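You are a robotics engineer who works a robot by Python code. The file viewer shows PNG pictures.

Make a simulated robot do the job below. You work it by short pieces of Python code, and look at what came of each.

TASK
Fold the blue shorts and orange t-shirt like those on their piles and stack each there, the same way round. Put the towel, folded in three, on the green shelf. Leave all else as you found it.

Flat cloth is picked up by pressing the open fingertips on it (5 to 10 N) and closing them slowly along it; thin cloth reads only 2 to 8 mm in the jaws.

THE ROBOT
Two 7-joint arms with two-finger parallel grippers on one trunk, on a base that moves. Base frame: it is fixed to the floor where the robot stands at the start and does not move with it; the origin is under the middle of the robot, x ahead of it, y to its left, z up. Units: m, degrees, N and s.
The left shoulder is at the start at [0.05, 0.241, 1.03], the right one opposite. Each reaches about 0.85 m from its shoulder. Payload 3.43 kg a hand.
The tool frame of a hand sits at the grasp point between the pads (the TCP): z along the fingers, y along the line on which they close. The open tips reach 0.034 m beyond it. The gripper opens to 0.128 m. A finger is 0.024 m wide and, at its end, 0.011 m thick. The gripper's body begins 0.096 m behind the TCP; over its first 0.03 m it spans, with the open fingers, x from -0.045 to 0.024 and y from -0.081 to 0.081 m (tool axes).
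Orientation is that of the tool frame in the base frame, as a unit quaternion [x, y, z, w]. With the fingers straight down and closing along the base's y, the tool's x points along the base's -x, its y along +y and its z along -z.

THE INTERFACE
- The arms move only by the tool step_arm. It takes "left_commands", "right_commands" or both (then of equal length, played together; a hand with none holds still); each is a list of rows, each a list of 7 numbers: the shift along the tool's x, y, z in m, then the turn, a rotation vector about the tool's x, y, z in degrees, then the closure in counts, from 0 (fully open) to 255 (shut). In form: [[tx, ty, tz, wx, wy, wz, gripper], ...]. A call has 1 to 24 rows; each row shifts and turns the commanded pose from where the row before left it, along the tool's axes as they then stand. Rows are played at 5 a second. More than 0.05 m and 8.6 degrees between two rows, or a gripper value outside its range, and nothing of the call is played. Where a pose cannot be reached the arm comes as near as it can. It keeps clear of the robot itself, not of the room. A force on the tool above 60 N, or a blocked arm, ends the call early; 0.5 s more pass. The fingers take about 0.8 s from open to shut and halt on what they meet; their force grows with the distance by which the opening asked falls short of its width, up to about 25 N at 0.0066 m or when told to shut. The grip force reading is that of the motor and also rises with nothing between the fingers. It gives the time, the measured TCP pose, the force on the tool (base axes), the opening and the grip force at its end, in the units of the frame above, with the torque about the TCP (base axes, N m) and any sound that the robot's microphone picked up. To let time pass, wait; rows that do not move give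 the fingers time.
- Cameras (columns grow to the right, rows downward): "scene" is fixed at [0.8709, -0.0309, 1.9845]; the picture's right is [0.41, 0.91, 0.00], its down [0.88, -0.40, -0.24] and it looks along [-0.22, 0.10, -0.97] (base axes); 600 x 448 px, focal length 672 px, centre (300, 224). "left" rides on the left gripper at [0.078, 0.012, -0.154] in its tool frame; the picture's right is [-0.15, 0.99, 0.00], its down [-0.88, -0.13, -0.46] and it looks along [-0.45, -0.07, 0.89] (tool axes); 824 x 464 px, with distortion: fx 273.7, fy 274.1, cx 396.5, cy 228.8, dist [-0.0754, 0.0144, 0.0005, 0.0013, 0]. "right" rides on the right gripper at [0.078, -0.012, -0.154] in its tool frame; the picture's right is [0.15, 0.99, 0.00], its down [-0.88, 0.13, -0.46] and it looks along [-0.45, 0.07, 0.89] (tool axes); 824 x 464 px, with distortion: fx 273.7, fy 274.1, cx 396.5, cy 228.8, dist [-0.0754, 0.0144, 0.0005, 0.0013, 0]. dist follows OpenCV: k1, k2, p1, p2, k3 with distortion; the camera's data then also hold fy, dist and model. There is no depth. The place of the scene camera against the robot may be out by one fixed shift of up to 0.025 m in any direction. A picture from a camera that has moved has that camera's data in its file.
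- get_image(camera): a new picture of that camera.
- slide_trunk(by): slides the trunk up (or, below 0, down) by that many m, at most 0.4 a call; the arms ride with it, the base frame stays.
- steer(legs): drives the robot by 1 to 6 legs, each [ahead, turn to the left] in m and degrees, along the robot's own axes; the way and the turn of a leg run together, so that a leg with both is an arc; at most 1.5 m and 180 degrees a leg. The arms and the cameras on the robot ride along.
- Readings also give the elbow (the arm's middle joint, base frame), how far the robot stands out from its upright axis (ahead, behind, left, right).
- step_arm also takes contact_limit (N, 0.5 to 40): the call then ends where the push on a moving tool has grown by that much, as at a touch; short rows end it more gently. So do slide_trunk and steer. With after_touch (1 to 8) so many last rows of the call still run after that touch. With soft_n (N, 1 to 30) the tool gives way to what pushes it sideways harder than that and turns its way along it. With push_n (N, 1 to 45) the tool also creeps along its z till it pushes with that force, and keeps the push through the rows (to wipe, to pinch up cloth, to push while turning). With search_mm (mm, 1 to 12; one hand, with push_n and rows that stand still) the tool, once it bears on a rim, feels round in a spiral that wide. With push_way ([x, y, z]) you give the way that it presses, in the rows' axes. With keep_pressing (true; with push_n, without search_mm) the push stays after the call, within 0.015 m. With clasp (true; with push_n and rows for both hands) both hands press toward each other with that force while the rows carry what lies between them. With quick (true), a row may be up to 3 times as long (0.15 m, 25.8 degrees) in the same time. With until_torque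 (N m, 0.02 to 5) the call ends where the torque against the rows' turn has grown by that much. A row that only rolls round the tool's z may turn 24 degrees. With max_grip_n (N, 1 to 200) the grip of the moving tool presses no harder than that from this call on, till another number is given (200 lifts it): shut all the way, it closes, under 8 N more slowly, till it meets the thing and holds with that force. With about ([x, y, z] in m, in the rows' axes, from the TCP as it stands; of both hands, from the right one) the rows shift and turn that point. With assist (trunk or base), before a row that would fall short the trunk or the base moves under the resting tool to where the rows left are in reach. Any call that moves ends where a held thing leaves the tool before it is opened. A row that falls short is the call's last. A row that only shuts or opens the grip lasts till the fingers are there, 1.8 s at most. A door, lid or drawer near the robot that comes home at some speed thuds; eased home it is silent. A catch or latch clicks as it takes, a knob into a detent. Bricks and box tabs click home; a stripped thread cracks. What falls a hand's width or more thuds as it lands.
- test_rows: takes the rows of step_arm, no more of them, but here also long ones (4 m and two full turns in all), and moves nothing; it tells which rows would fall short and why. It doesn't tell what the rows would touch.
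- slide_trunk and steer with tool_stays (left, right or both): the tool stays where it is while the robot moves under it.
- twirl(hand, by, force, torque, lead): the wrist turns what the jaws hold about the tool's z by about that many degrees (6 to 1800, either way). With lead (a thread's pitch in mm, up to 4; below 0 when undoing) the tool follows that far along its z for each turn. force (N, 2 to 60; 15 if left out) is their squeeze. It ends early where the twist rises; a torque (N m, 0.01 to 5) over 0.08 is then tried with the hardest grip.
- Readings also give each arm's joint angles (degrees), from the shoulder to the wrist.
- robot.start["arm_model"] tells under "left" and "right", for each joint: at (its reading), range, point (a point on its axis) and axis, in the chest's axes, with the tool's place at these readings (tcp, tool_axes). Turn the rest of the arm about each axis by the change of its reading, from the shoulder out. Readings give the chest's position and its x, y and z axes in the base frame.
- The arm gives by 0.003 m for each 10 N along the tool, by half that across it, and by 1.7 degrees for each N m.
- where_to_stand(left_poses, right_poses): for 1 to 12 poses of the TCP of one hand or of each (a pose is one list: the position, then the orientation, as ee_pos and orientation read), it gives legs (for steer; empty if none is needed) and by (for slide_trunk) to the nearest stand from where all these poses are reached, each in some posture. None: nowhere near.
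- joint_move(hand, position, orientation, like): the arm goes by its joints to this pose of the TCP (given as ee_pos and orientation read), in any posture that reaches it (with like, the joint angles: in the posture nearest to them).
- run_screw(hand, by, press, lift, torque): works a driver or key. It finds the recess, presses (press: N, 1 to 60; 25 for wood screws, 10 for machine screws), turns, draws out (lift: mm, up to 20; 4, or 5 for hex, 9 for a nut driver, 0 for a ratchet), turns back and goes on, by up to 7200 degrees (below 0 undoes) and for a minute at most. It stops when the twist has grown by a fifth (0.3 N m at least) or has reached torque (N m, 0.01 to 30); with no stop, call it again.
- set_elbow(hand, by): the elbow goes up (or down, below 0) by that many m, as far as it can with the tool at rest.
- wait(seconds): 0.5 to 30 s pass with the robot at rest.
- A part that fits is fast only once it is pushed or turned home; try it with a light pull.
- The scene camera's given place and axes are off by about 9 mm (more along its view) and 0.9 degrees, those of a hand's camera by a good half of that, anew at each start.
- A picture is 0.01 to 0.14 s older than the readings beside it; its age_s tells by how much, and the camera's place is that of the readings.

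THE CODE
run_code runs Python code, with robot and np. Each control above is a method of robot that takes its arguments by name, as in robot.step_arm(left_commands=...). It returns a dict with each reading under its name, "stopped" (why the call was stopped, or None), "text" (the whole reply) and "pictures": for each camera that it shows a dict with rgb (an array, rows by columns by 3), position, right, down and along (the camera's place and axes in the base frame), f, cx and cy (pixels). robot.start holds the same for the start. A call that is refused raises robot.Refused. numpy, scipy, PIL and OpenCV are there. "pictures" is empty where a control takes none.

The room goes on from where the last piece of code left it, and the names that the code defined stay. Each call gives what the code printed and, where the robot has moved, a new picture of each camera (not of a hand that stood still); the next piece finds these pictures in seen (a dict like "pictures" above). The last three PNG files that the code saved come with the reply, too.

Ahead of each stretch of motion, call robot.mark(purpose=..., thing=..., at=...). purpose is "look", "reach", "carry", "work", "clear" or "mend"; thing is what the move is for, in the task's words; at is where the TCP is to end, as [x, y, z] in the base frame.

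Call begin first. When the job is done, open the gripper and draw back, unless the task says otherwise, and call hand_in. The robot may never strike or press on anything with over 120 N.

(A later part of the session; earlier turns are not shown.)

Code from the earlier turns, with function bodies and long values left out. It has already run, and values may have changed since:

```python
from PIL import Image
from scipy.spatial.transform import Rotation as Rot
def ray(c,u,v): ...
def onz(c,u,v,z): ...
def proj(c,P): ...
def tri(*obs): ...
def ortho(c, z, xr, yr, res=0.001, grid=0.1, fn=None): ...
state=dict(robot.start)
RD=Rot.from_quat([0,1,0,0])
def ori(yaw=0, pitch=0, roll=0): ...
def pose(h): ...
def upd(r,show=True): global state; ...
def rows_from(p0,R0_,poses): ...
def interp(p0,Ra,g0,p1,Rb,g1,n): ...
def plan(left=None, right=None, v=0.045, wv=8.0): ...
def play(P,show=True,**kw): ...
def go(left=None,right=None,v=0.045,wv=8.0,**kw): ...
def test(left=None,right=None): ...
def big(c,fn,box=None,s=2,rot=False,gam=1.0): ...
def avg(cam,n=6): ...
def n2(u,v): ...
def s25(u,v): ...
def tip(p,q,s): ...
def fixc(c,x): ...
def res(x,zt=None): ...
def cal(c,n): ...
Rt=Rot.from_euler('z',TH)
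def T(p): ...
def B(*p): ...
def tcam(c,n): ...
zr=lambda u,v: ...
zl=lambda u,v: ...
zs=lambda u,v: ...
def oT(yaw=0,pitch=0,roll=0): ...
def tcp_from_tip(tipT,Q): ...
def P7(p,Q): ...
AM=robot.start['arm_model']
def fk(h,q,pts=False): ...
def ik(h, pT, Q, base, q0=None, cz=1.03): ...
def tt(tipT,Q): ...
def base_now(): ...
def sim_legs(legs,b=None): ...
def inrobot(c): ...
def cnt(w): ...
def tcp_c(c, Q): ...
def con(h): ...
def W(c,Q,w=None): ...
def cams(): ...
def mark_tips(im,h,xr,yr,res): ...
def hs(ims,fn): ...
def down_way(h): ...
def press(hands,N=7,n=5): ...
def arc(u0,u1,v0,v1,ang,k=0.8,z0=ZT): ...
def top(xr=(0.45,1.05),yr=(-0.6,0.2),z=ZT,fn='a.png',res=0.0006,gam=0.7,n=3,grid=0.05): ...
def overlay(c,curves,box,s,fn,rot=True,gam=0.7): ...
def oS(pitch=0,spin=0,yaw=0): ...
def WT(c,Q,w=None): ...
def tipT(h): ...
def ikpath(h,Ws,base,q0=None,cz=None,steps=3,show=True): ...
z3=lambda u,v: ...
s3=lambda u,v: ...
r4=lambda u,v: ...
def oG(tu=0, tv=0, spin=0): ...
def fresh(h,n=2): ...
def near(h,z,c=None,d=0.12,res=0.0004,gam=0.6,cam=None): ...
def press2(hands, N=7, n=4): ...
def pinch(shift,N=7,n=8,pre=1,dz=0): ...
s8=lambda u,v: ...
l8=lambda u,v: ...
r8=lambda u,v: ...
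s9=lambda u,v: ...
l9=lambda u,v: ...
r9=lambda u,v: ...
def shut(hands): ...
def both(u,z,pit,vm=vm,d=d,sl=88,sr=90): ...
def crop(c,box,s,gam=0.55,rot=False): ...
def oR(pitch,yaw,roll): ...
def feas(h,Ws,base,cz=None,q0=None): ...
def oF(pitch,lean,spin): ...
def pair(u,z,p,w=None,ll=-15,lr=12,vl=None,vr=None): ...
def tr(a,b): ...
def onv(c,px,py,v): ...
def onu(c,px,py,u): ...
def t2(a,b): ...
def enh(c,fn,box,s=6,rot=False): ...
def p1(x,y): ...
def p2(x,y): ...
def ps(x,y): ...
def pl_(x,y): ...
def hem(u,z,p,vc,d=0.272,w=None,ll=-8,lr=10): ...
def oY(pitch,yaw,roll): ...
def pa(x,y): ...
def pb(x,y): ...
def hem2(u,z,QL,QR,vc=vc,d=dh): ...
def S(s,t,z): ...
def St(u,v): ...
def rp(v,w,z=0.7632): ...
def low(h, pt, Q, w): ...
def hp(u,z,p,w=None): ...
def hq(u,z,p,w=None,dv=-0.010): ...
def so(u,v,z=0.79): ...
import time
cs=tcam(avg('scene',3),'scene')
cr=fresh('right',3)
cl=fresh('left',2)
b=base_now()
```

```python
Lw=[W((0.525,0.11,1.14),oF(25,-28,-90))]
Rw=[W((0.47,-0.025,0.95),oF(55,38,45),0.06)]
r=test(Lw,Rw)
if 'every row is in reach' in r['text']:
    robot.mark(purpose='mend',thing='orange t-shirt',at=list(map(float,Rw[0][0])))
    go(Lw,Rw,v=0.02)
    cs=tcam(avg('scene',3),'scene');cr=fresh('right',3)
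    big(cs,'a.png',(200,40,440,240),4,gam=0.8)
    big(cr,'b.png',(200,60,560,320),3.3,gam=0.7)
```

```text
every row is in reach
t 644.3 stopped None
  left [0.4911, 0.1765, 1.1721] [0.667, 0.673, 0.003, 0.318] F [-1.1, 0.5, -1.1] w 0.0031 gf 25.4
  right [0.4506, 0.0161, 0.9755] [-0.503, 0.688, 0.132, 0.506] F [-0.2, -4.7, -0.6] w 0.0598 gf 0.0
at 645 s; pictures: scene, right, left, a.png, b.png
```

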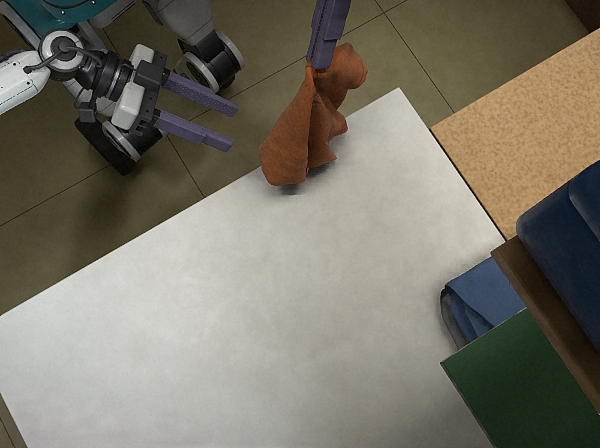

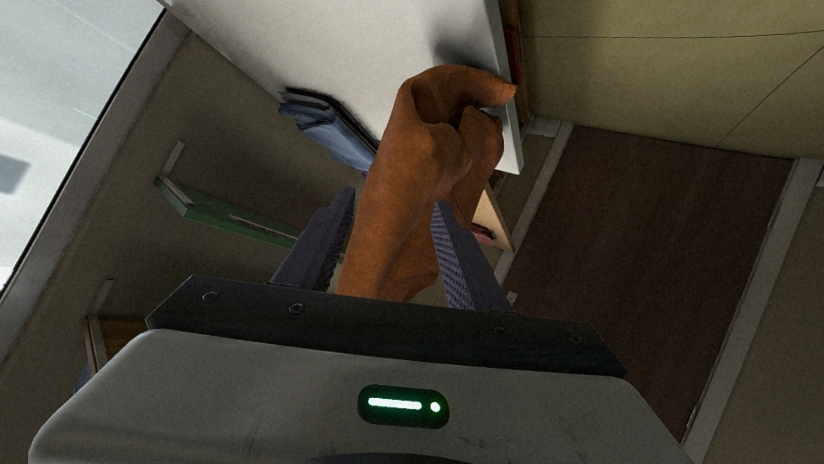

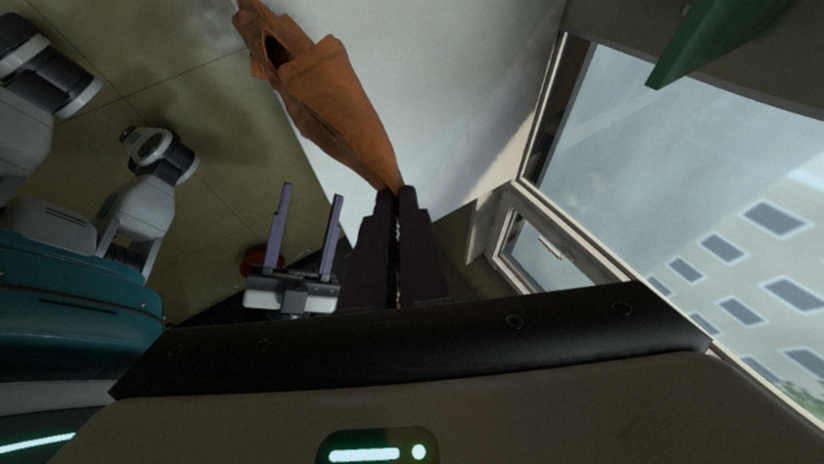

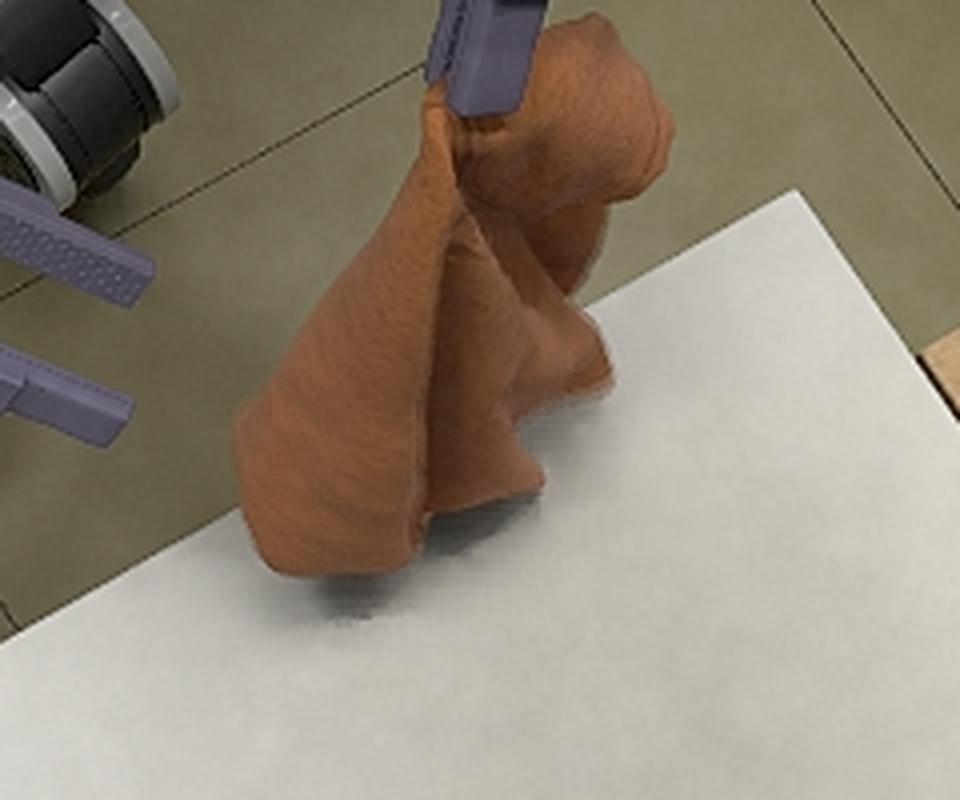

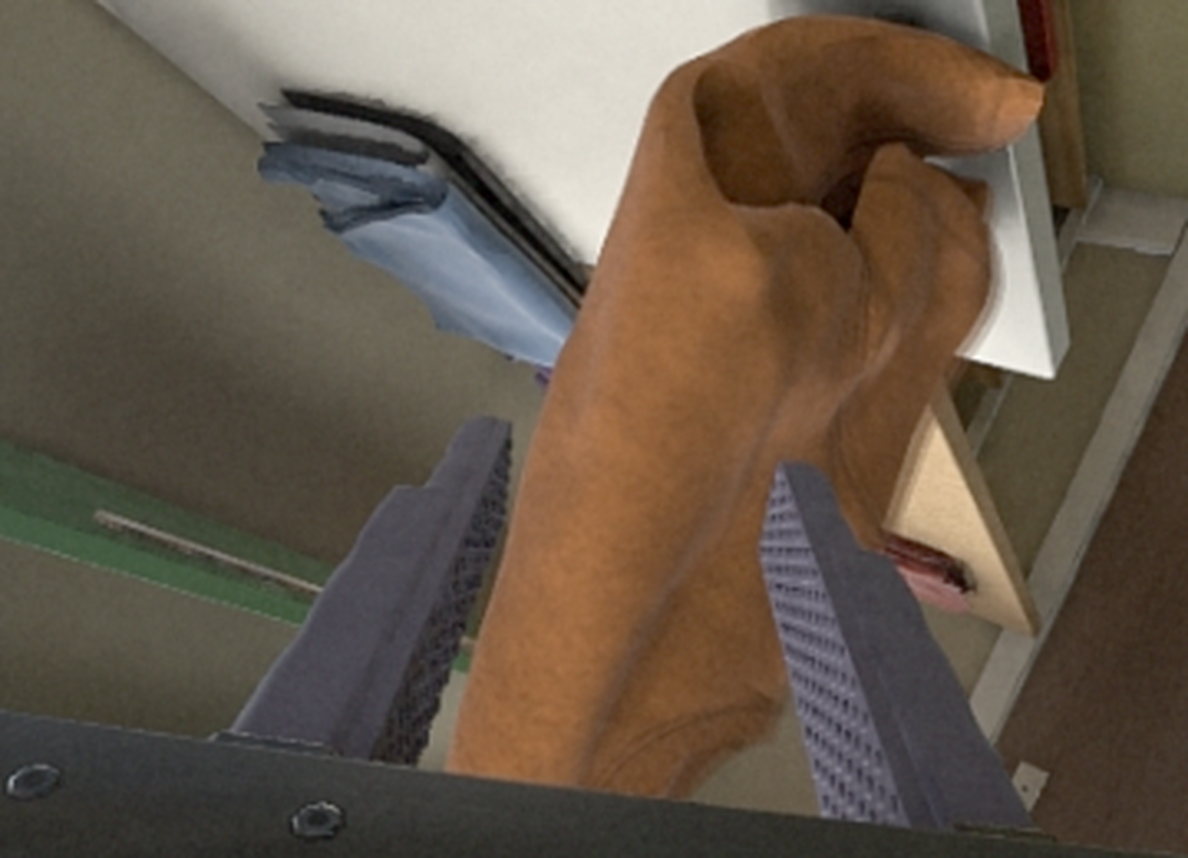

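```python
time.sleep(2.5)
cs=tcam(avg('scene',3),'scene');cr=fresh('right',3);cl=fresh('left',3)
big(cs,'a.png',(230,20,410,220),5,gam=0.7)
big(cr,'b.png',(310,50,550,320),4,gam=0.6)
big(cl,'c.png',(210,0,450,220),4.5,gam=0.6)
```

```text
at 646 s; pictures: a.png, b.png, c.png
```

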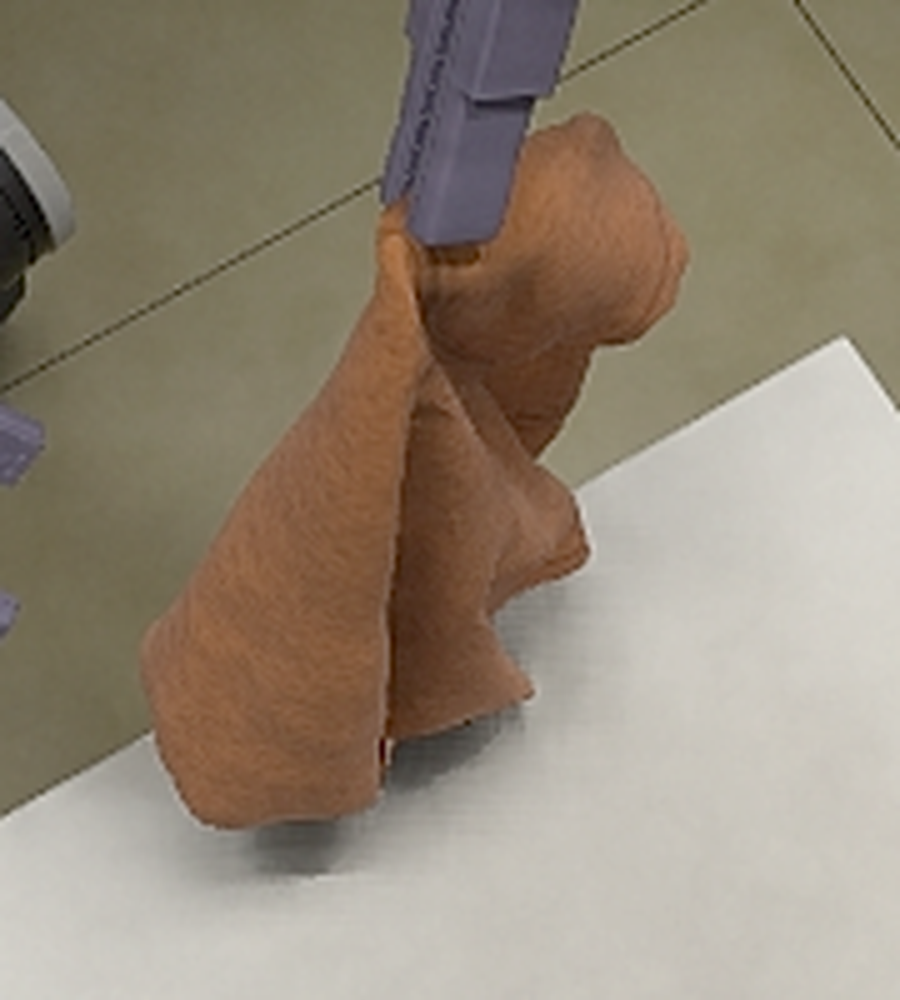

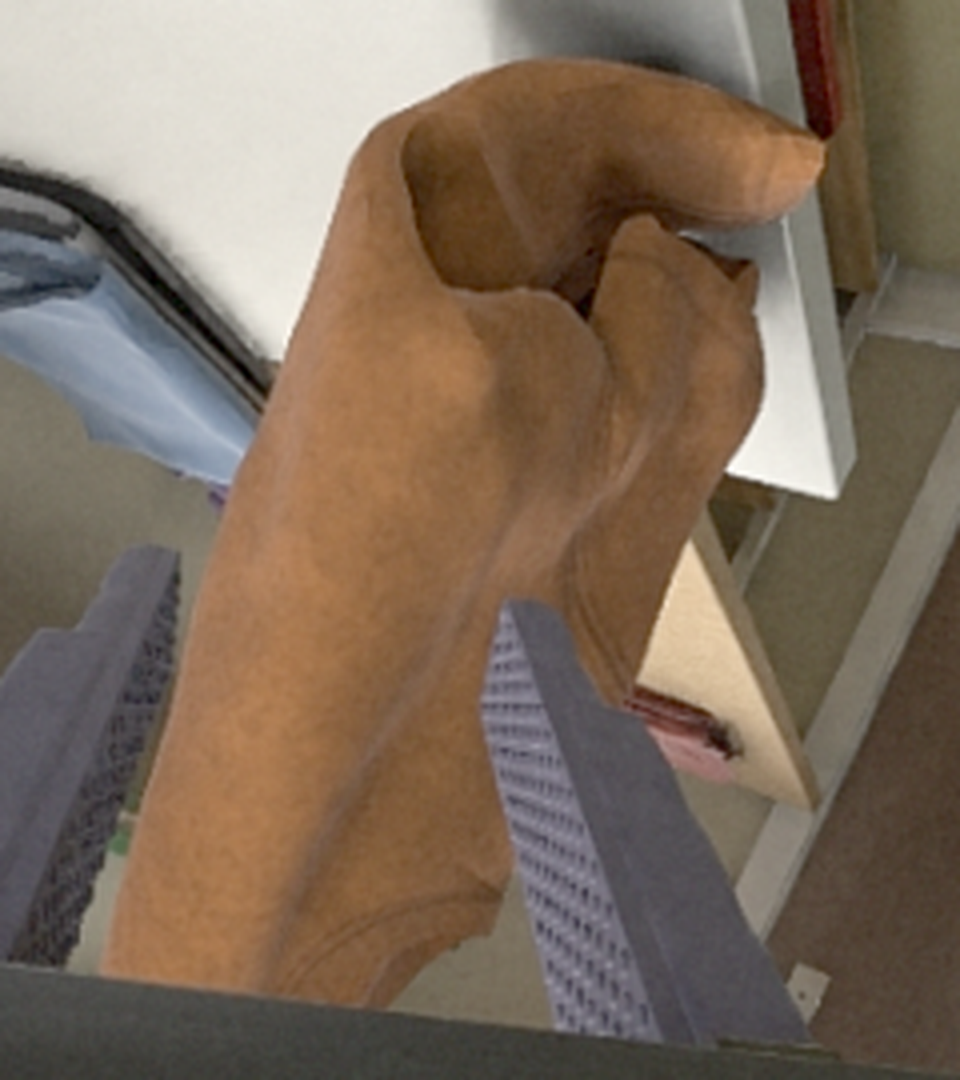

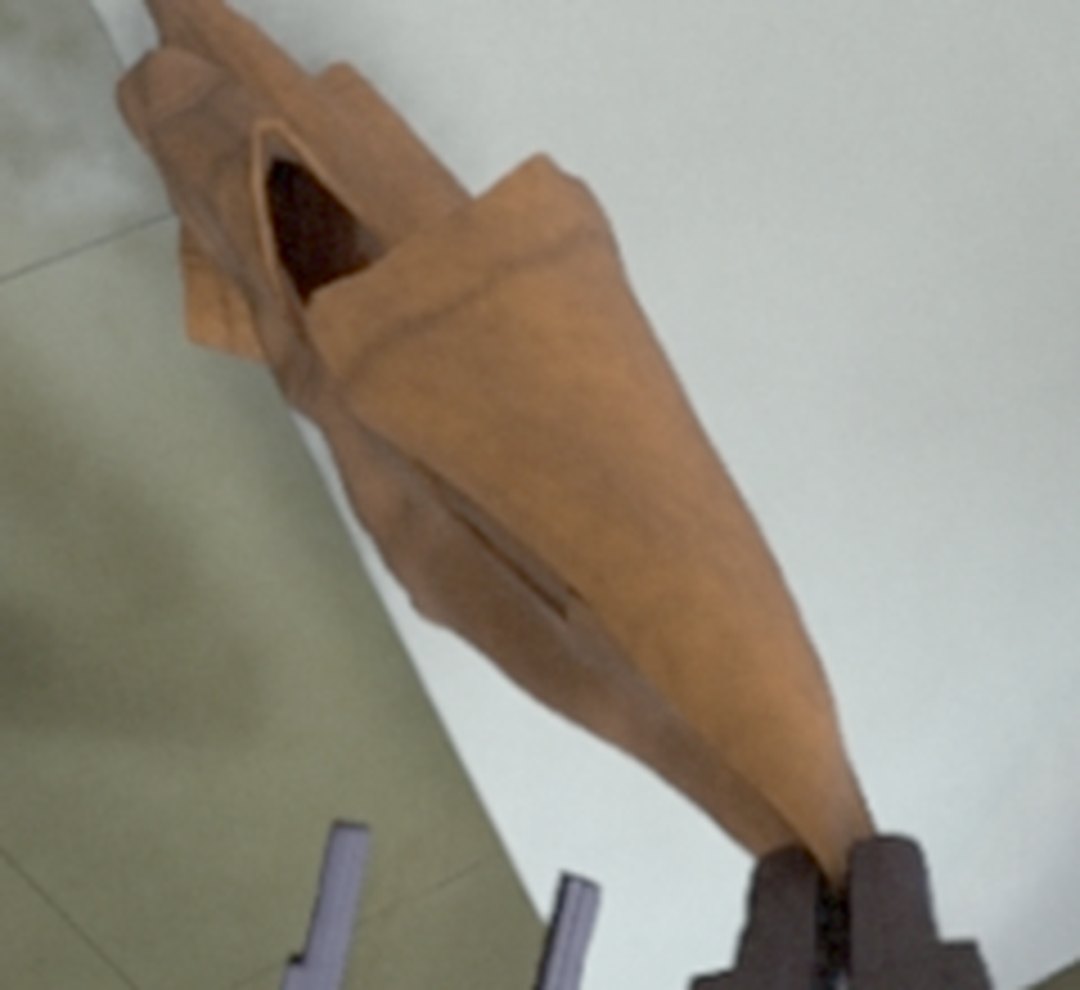

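```python
print(cr['position'],cl['position'])
for px in [(435,272),(469,225),(452,187),(500,140),(472,105),(498,116),(515,88),(380,296)]:
    print(px,[onv(cr,*px,v).round(3).tolist() for v in (0.08,0.11,0.14,0.17)])
enh(cr,'a.png',(370,50,530,310),4)
enh(cl,'b.png',(220,0,400,200),5)
```

```text
[ 0.34591537 -0.18737501  0.98350046] [0.47568965 0.25314737 1.26244786]
(435, 272) [[0.453, 0.08, 0.988], [0.465, 0.11, 0.989], [0.477, 0.14, 0.989], [0.489, 0.17, 0.99]]
(469, 225) [[0.442, 0.08, 0.93], [0.453, 0.11, 0.924], [0.464, 0.14, 0.918], [0.475, 0.17, 0.912]]
(452, 187) [[0.479, 0.08, 0.897], [0.494, 0.11, 0.887], [0.509, 0.14, 0.877], [0.524, 0.17, 0.867]]
(500, 140) [[0.452, 0.08, 0.83], [0.464, 0.11, 0.813], [0.476, 0.14, 0.796], [0.488, 0.17, 0.778]]
(472, 105) [[0.503, 0.08, 0.792], [0.521, 0.11, 0.77], [0.538, 0.14, 0.749], [0.556, 0.17, 0.727]]
(498, 116) [[0.467, 0.08, 0.801], [0.48, 0.11, 0.781], [0.494, 0.14, 0.761], [0.507, 0.17, 0.74]]
(515, 88) [[0.463, 0.08, 0.763], [0.476, 0.11, 0.738], [0.489, 0.14, 0.713], [0.502, 0.17, 0.688]]
(380, 296) [[0.499, 0.08, 1.04], [0.516, 0.11, 1.046], [0.533, 0.14, 1.053], [0.55, 0.17, 1.059]]
at 646 s; pictures: a.png, b.png
```

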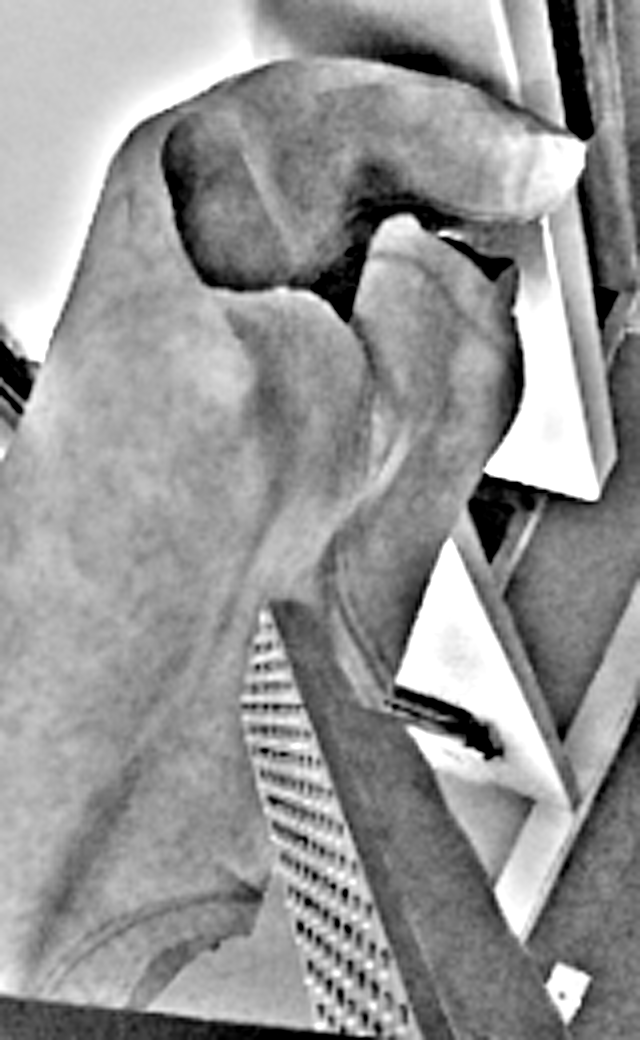

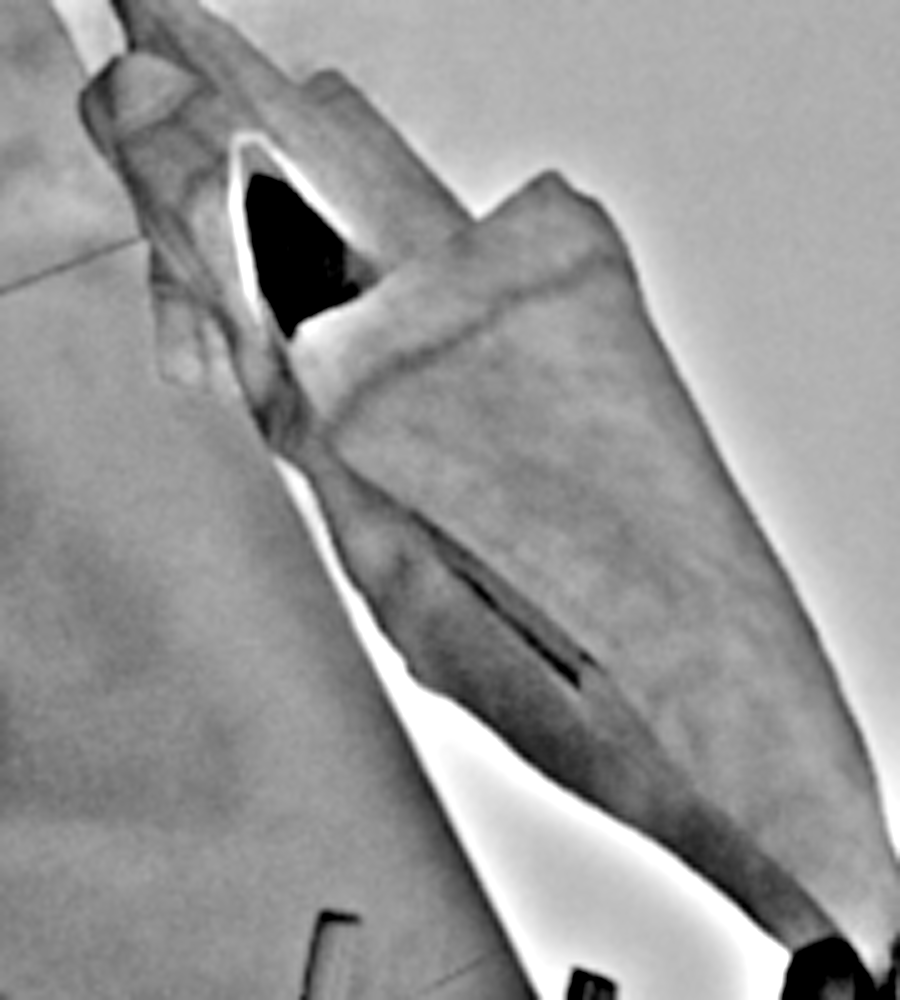

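```python
from PIL import ImageDraw
def overlay(c,fn,box,s,pts,gam=0.6):
    big(c,fn,box,s,gam=gam);im=Image.open(fn);d=ImageDraw.Draw(im)
    for P,lab,col in pts:
        x,y=proj(c,P);x=(x+.5-box[0])*s;y=(y+.5-box[1])*s
        d.ellipse([x-3,y-3,x+3,y+3],fill=col);d.text((x+5,y-5),lab,fill=col)
    im.save(fn)
pts=[]
for px,col in [((435,272),'cyan'),((469,225),'lime'),((500,140),'blue')]:
    for v in (0.08,0.11,0.14,0.17,0.2): pts.append((onv(cr,*px,v),str(v),col))
overlay(cs,'a.png',(260,30,390,170),7,pts);overlay(cl,'b.png',(200,0,370,160),6,pts)
```

```text
at 646 s; pictures: a.png, b.png
```

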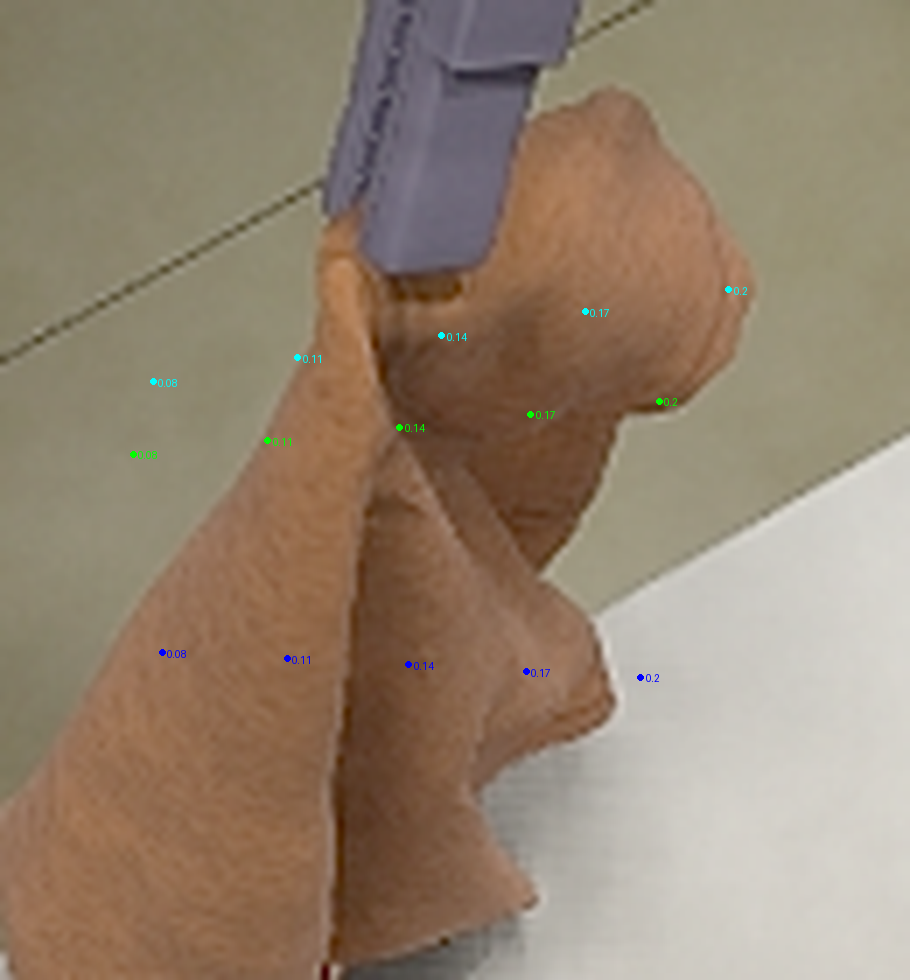

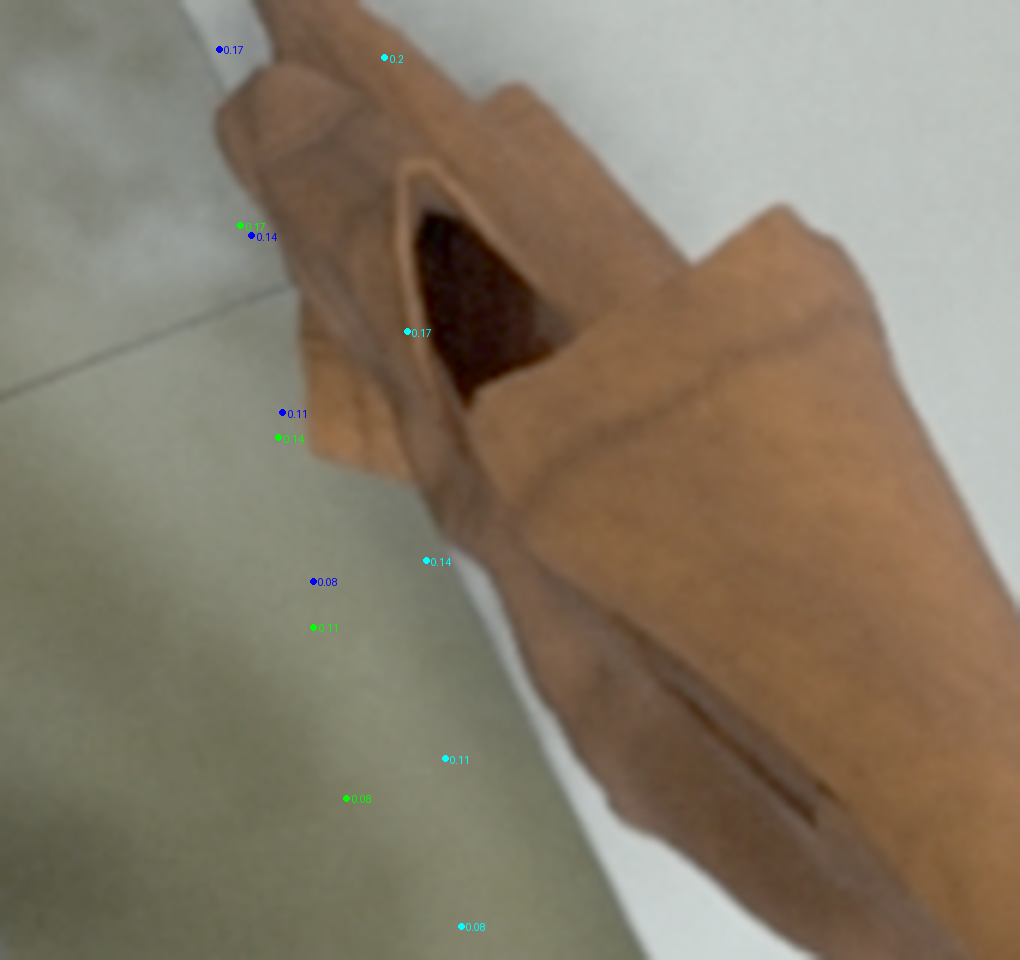

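```python
b=base_now();Ql=pose('left')[1]
for a,c in [(75,(0.61,0.08,1.19)),(75,(0.61,0.11,1.19)),(85,(0.61,0.11,1.19))]:
    ikpath('left',[W(con('left'),Ql),W(c,Rot.from_euler('z',a,degrees=True)*Ql)],b)
for c,Q in [((0.475,0.04,0.98),oF(55,25,25)),((0.54,0.07,0.95),oF(55,25,25)),((0.54,0.07,0.95),oF(65,25,15))]:
    ikpath('right',[W(c,Q)],b)
    print('   z',T(Q.apply([0,0,1])).round(2),'y',T(Q.apply([0,1,0])).round(2),'x',T(Q.apply([1,0,0])).round(2))
print(AM['left']['range'],AM['right']['range'])
```

```text
left [0.509 0.115 1.172] [115.  31. -85.  79. 116. -75. -57.] 0.0 0.0 [0.19 0.39 1.24] [0.42 0.23 1.36]
left [0.601 0.067 1.222] [ 128.  -11. -103.   36.   97.  -88.   11.] 0.0 0.0 [0.24 0.17 1.31] [0.47 0.01 1.41]
left [0.509 0.115 1.172] [115.  31. -85.  79. 116. -75. -57.] 0.0 0.0 [0.19 0.39 1.24] [0.42 0.23 1.36]
left [0.601 0.097 1.222] [ 128.   -6. -103.   42.   96.  -87.   11.] 0.0 0.0 [0.23 0.2  1.31] [0.47 0.04 1.41]
left [0.509 0.115 1.172] [115.  31. -85.  79. 116. -75. -57.] 0.0 0.0 [0.19 0.39 1.24] [0.42 0.23 1.36]
left [0.603 0.095 1.222] [ 126.  -15. -105.   27.   94.  -92.   13.] 0.0 0.0 [0.24 0.15 1.3 ] [0.48 0.02 1.41]
right [0.454 0.03  1.008] [ 103.   28. -101.  132.   35.  -81.   89.] 0.0 0.0 [ 0.39 -0.34  1.19] [ 0.28 -0.07  1.13]
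   z [ 0.74  0.42 -0.52] y [-0.56  0.82 -0.13] x [-0.37 -0.38 -0.84]
right [0.519 0.06  0.978] [  97.   26. -103.  117.   31.  -70.   83.] 0.0 0.0 [ 0.39 -0.33  1.16] [ 0.34 -0.04  1.1 ]
   z [ 0.74  0.42 -0.52] y [-0.56  0.82 -0.13] x [-0.37 -0.38 -0.84]
right [0.516 0.058 0.974] [  90.   25. -102.  120.   14.  -78.   93.] 0.0 0.0 [ 0.4  -0.33  1.12] [ 0.32 -0.04  1.06]
   z [ 0.82  0.42 -0.38] y [-0.48  0.88 -0.06] x [-0.31 -0.23 -0.92]
[[-66.0, 170.0], [-23.0, 147.0], [-147.0, 147.0], [2.0, 144.0], [-164.0, 164.0], [-115.0, 115.0], [-172.0, 172.0]] [[-66.0, 170.0], [-23.0, 147.0], [-147.0, 147.0], [2.0, 144.0], [-164.0, 164.0], [-115.0, 115.0], [-172.0, 172.0]]
at 646 s; pictures: none, as the robot has not moved
```

```python
Lw=[W((0.60,0.11,1.185),Rot.from_euler('z',78,degrees=True)*Ql)]
Rw=[W((0.468,0.04,0.98),oF(57,25,22),0.07)]
r=test(Lw,Rw)
if 'every row is in reach' in r['text']:
    robot.mark(purpose='mend',thing='orange t-shirt',at=list(map(float,Rw[0][0])))
    go(Lw,Rw,v=0.02,wv=6)
    time.sleep(2)
    cs=tcam(avg('scene',3),'scene');cr=fresh('right',3);cl=fresh('left',3)
    big(cs,'a.png',(230,40,410,240),5,gam=0.7)
    big(cr,'b.png',(280,50,550,320),4,gam=0.6)
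```

```text
every row is in reach
t 649.0 stopped None
  left [0.5752, 0.1672, 1.2165] [0.094, 0.944, 0.204, 0.243] F [-0.1, 1.2, -3.4] w 0.0031 gf 24.8
  right [0.4394, 0.0848, 1.0071] [-0.315, 0.805, 0.129, 0.486] F [-0.9, -2.7, 0.6] w 0.069 gf 0.0
at 650 s; pictures: scene, right, left, a.png, b.png
```

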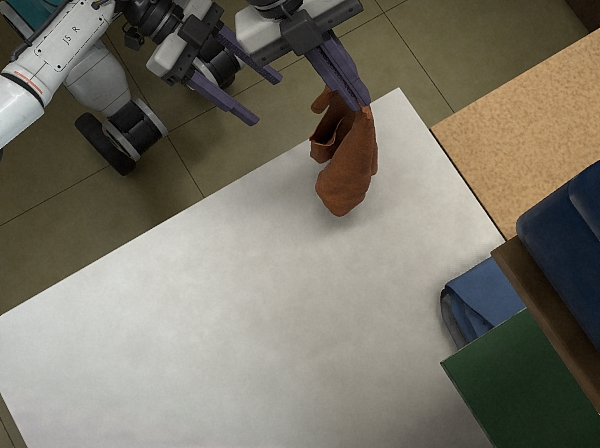

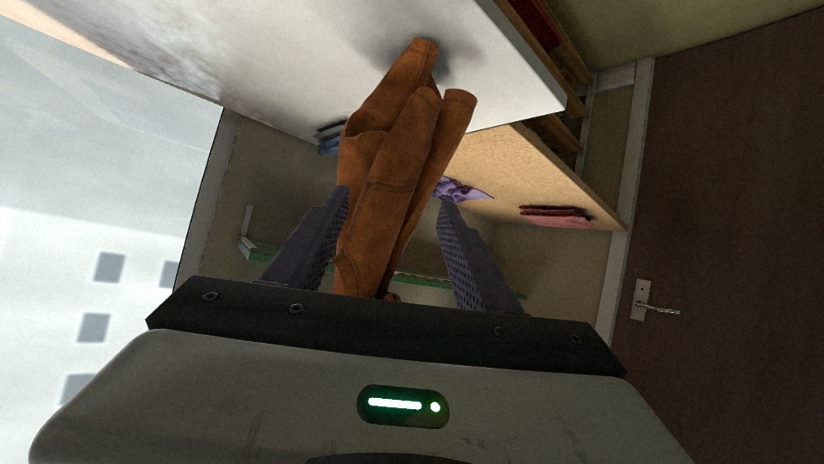

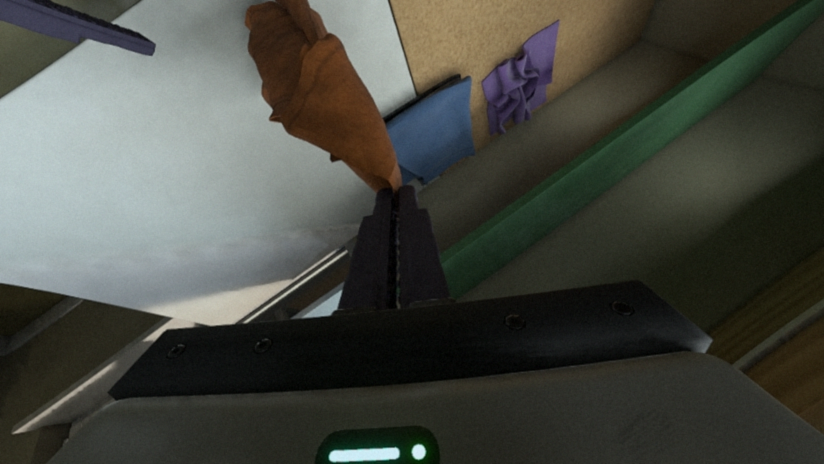

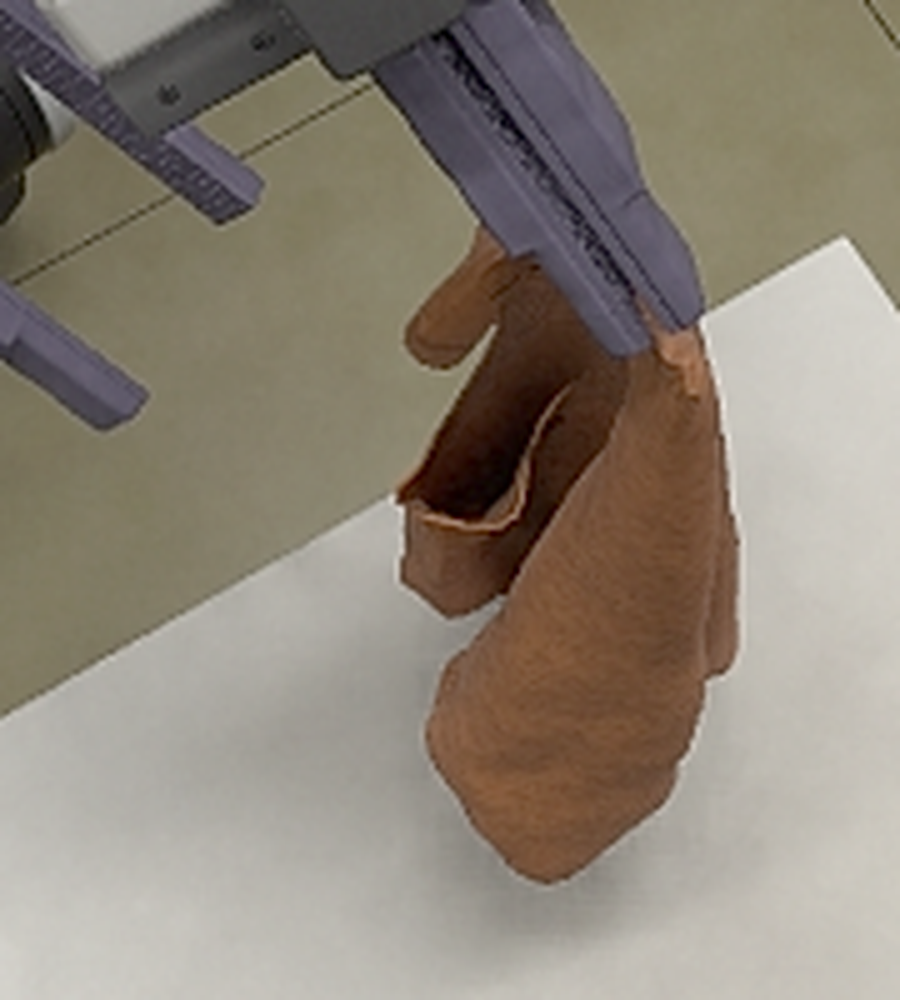

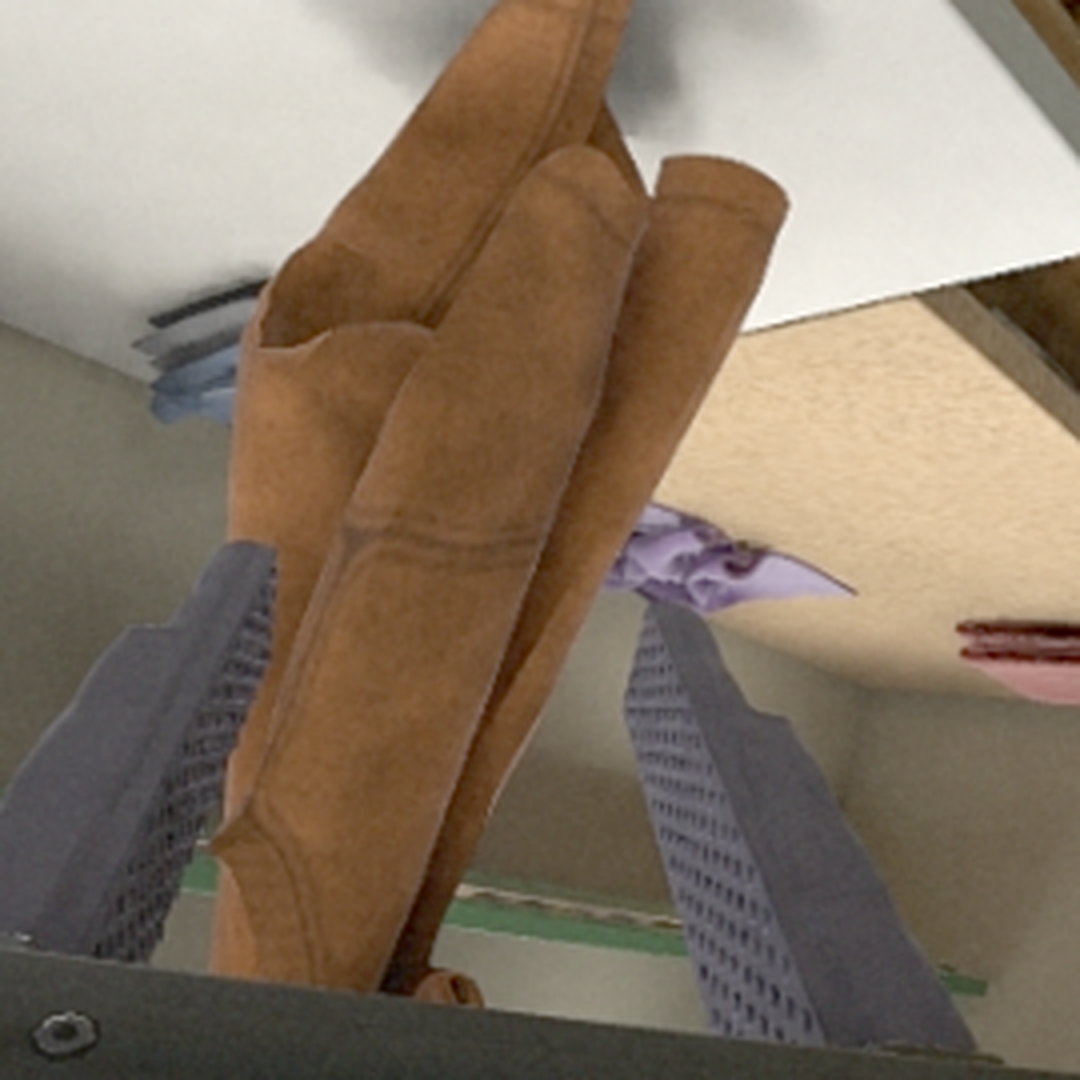

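```python
print('neck',tri((cr,332.5,261.5),(cs,309.2,139.3)))
print('seam',tri((cr,367.5,184),(cs,310.3,155.5)))
pts=[]
for px,col in [((332.5,261.5),'cyan'),((367.5,184),'lime'),((414,188),'blue'),((426,88),'yellow')]:
    for u in (0.52,0.54,0.56,0.58,0.6):
        P=onu(cr,*px,u);pts.append((P,str(u),col));print(px,P.round(3))
overlay(cs,'a.png',(280,80,400,220),7,pts);overlay(cl,'b.png',(220,0,420,200),5,pts)
```

```text
neck (array([0.5712, 0.0561, 1.0479]), [0.0001, 0.0001])
seam (array([0.5641, 0.0672, 0.9556]), [0.0038, 0.0038])
(332.5, 261.5) [0.52  0.032 1.042]
(332.5, 261.5) [0.54  0.042 1.044]
(332.5, 261.5) [0.56  0.051 1.047]
(332.5, 261.5) [0.58  0.06  1.049]
(332.5, 261.5) [0.6   0.07  1.051]
(367.5, 184) [0.52  0.048 0.966]
(367.5, 184) [0.54  0.058 0.962]
(367.5, 184) [0.56  0.069 0.957]
(367.5, 184) [0.58  0.08  0.953]
(367.5, 184) [0.6   0.091 0.948]
(414, 188) [0.52  0.102 0.953]
(414, 188) [0.54  0.118 0.947]
(414, 188) [0.56  0.133 0.941]
(414, 188) [0.58  0.149 0.935]
(414, 188) [0.6   0.164 0.93 ]
(426, 88) [0.52  0.087 0.847]
(426, 88) [0.54  0.102 0.831]
(426, 88) [0.56  0.116 0.816]
(426, 88) [0.58  0.13  0.801]
(426, 88) [0.6   0.144 0.785]
at 650 s; pictures: a.png, b.png
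```

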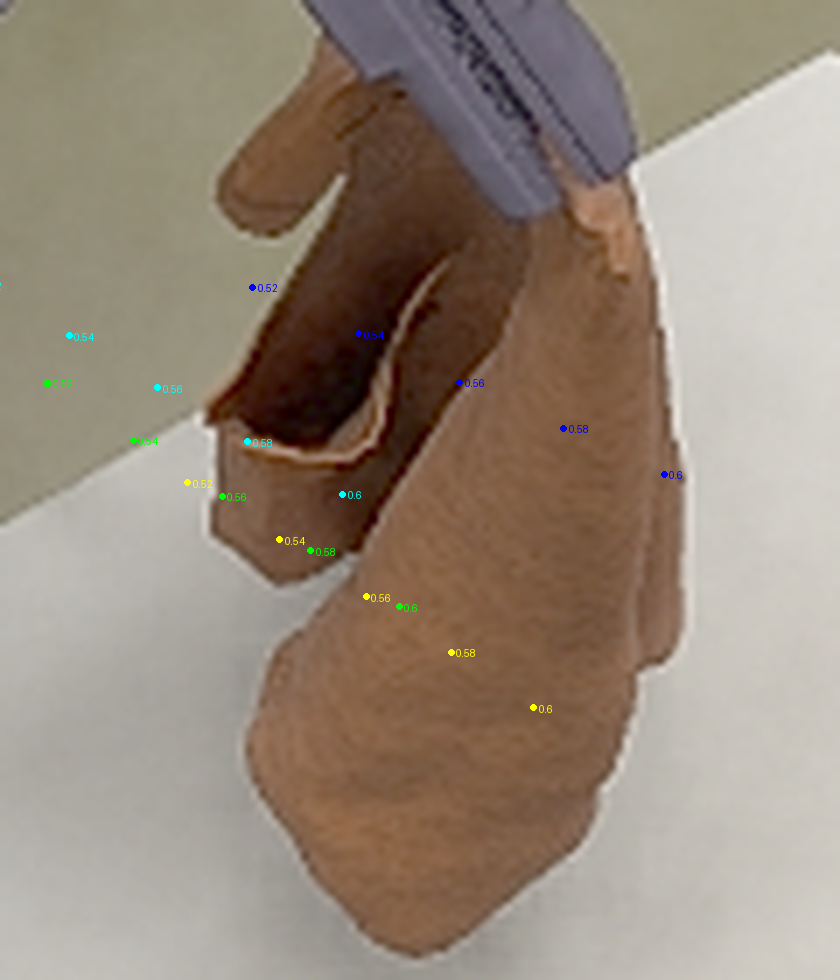

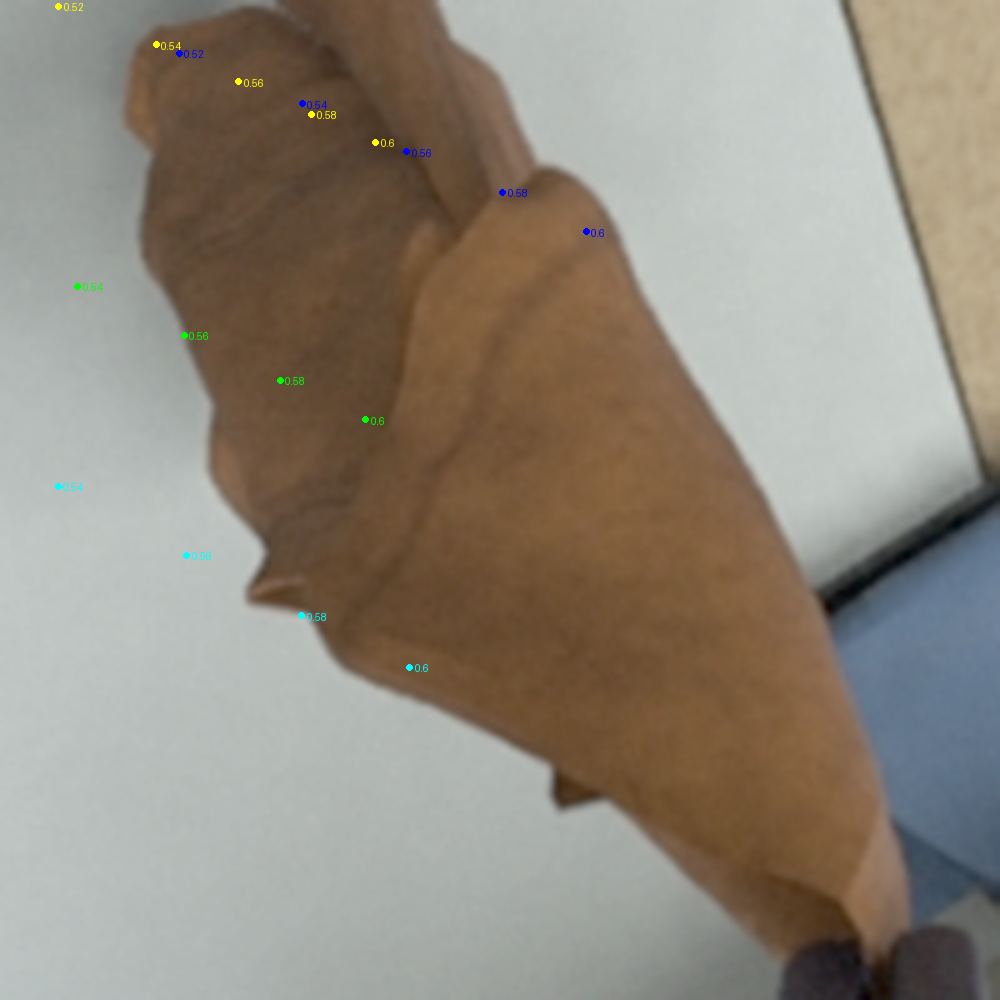

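```python
print(tri((cr,367.5,184),(cl,249,52)))
def oA(az,pitch,spin=0): return Rt*Rot.from_euler('z',az,degrees=True)*Rot.from_euler('y',-pitch,degrees=True)*Rot.from_euler('z',spin,degrees=True)*RD
Qg=oA(60,66);d=T(Qg.apply([0,0,1]));print(d)
g=np.array([0.561,0.085,0.952])
Rw=[WT(g-0.055*d,Qg,0.07),WT(g,Qg,0.066)]
ikpath('right',Rw,base_now())
r=test(None,Rw)
if 'every row is in reach' in r['text']:
    robot.mark(purpose='reach',thing='orange t-shirt',at=list(map(float,Rw[-1][0])))
    go(None,Rw,v=[0.025,0.02],wv=7)
    cs=tcam(avg('scene',3),'scene');cr=fresh('right',3);cl=fresh('left',3)
    big(cs,'a.png',(250,60,400,220),6,gam=0.7)
    big(cr,'b.png',(280,50,550,320),4,gam=0.6)
    big(cl,'c.png',(160,0,420,200),4,gam=0.6)
```

```text
(array([0.5472, 0.0679, 0.9588]), [0.005, 0.005])
[ 0.45677273  0.79115357 -0.40673664]
right [0.52  0.015 0.988] [ 102.   50. -113.  119.   27.  -21.   70.] 0.0 0.0 [ 0.34 -0.45  1.16] [ 0.41 -0.17  1.08]
right [0.545 0.058 0.966] [  96.   41. -110.  109.   24.  -21.   72.] 0.0 0.0 [ 0.37 -0.41  1.15] [ 0.44 -0.13  1.06]
every row is in reach
t 652.3 stopped None
  left [0.5752, 0.1672, 1.2167] [0.095, 0.944, 0.203, 0.244] F [0.8, -0.7, -1.0] w 0.0031 gf 24.6
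  right [0.5341, 0.1244, 0.9654] [-0.466, 0.698, 0.301, 0.453] F [0.6, -4.2, -0.1] w 0.066 gf 0.1
at 653 s; pictures: scene, right, a.png, b.png, c.png
```

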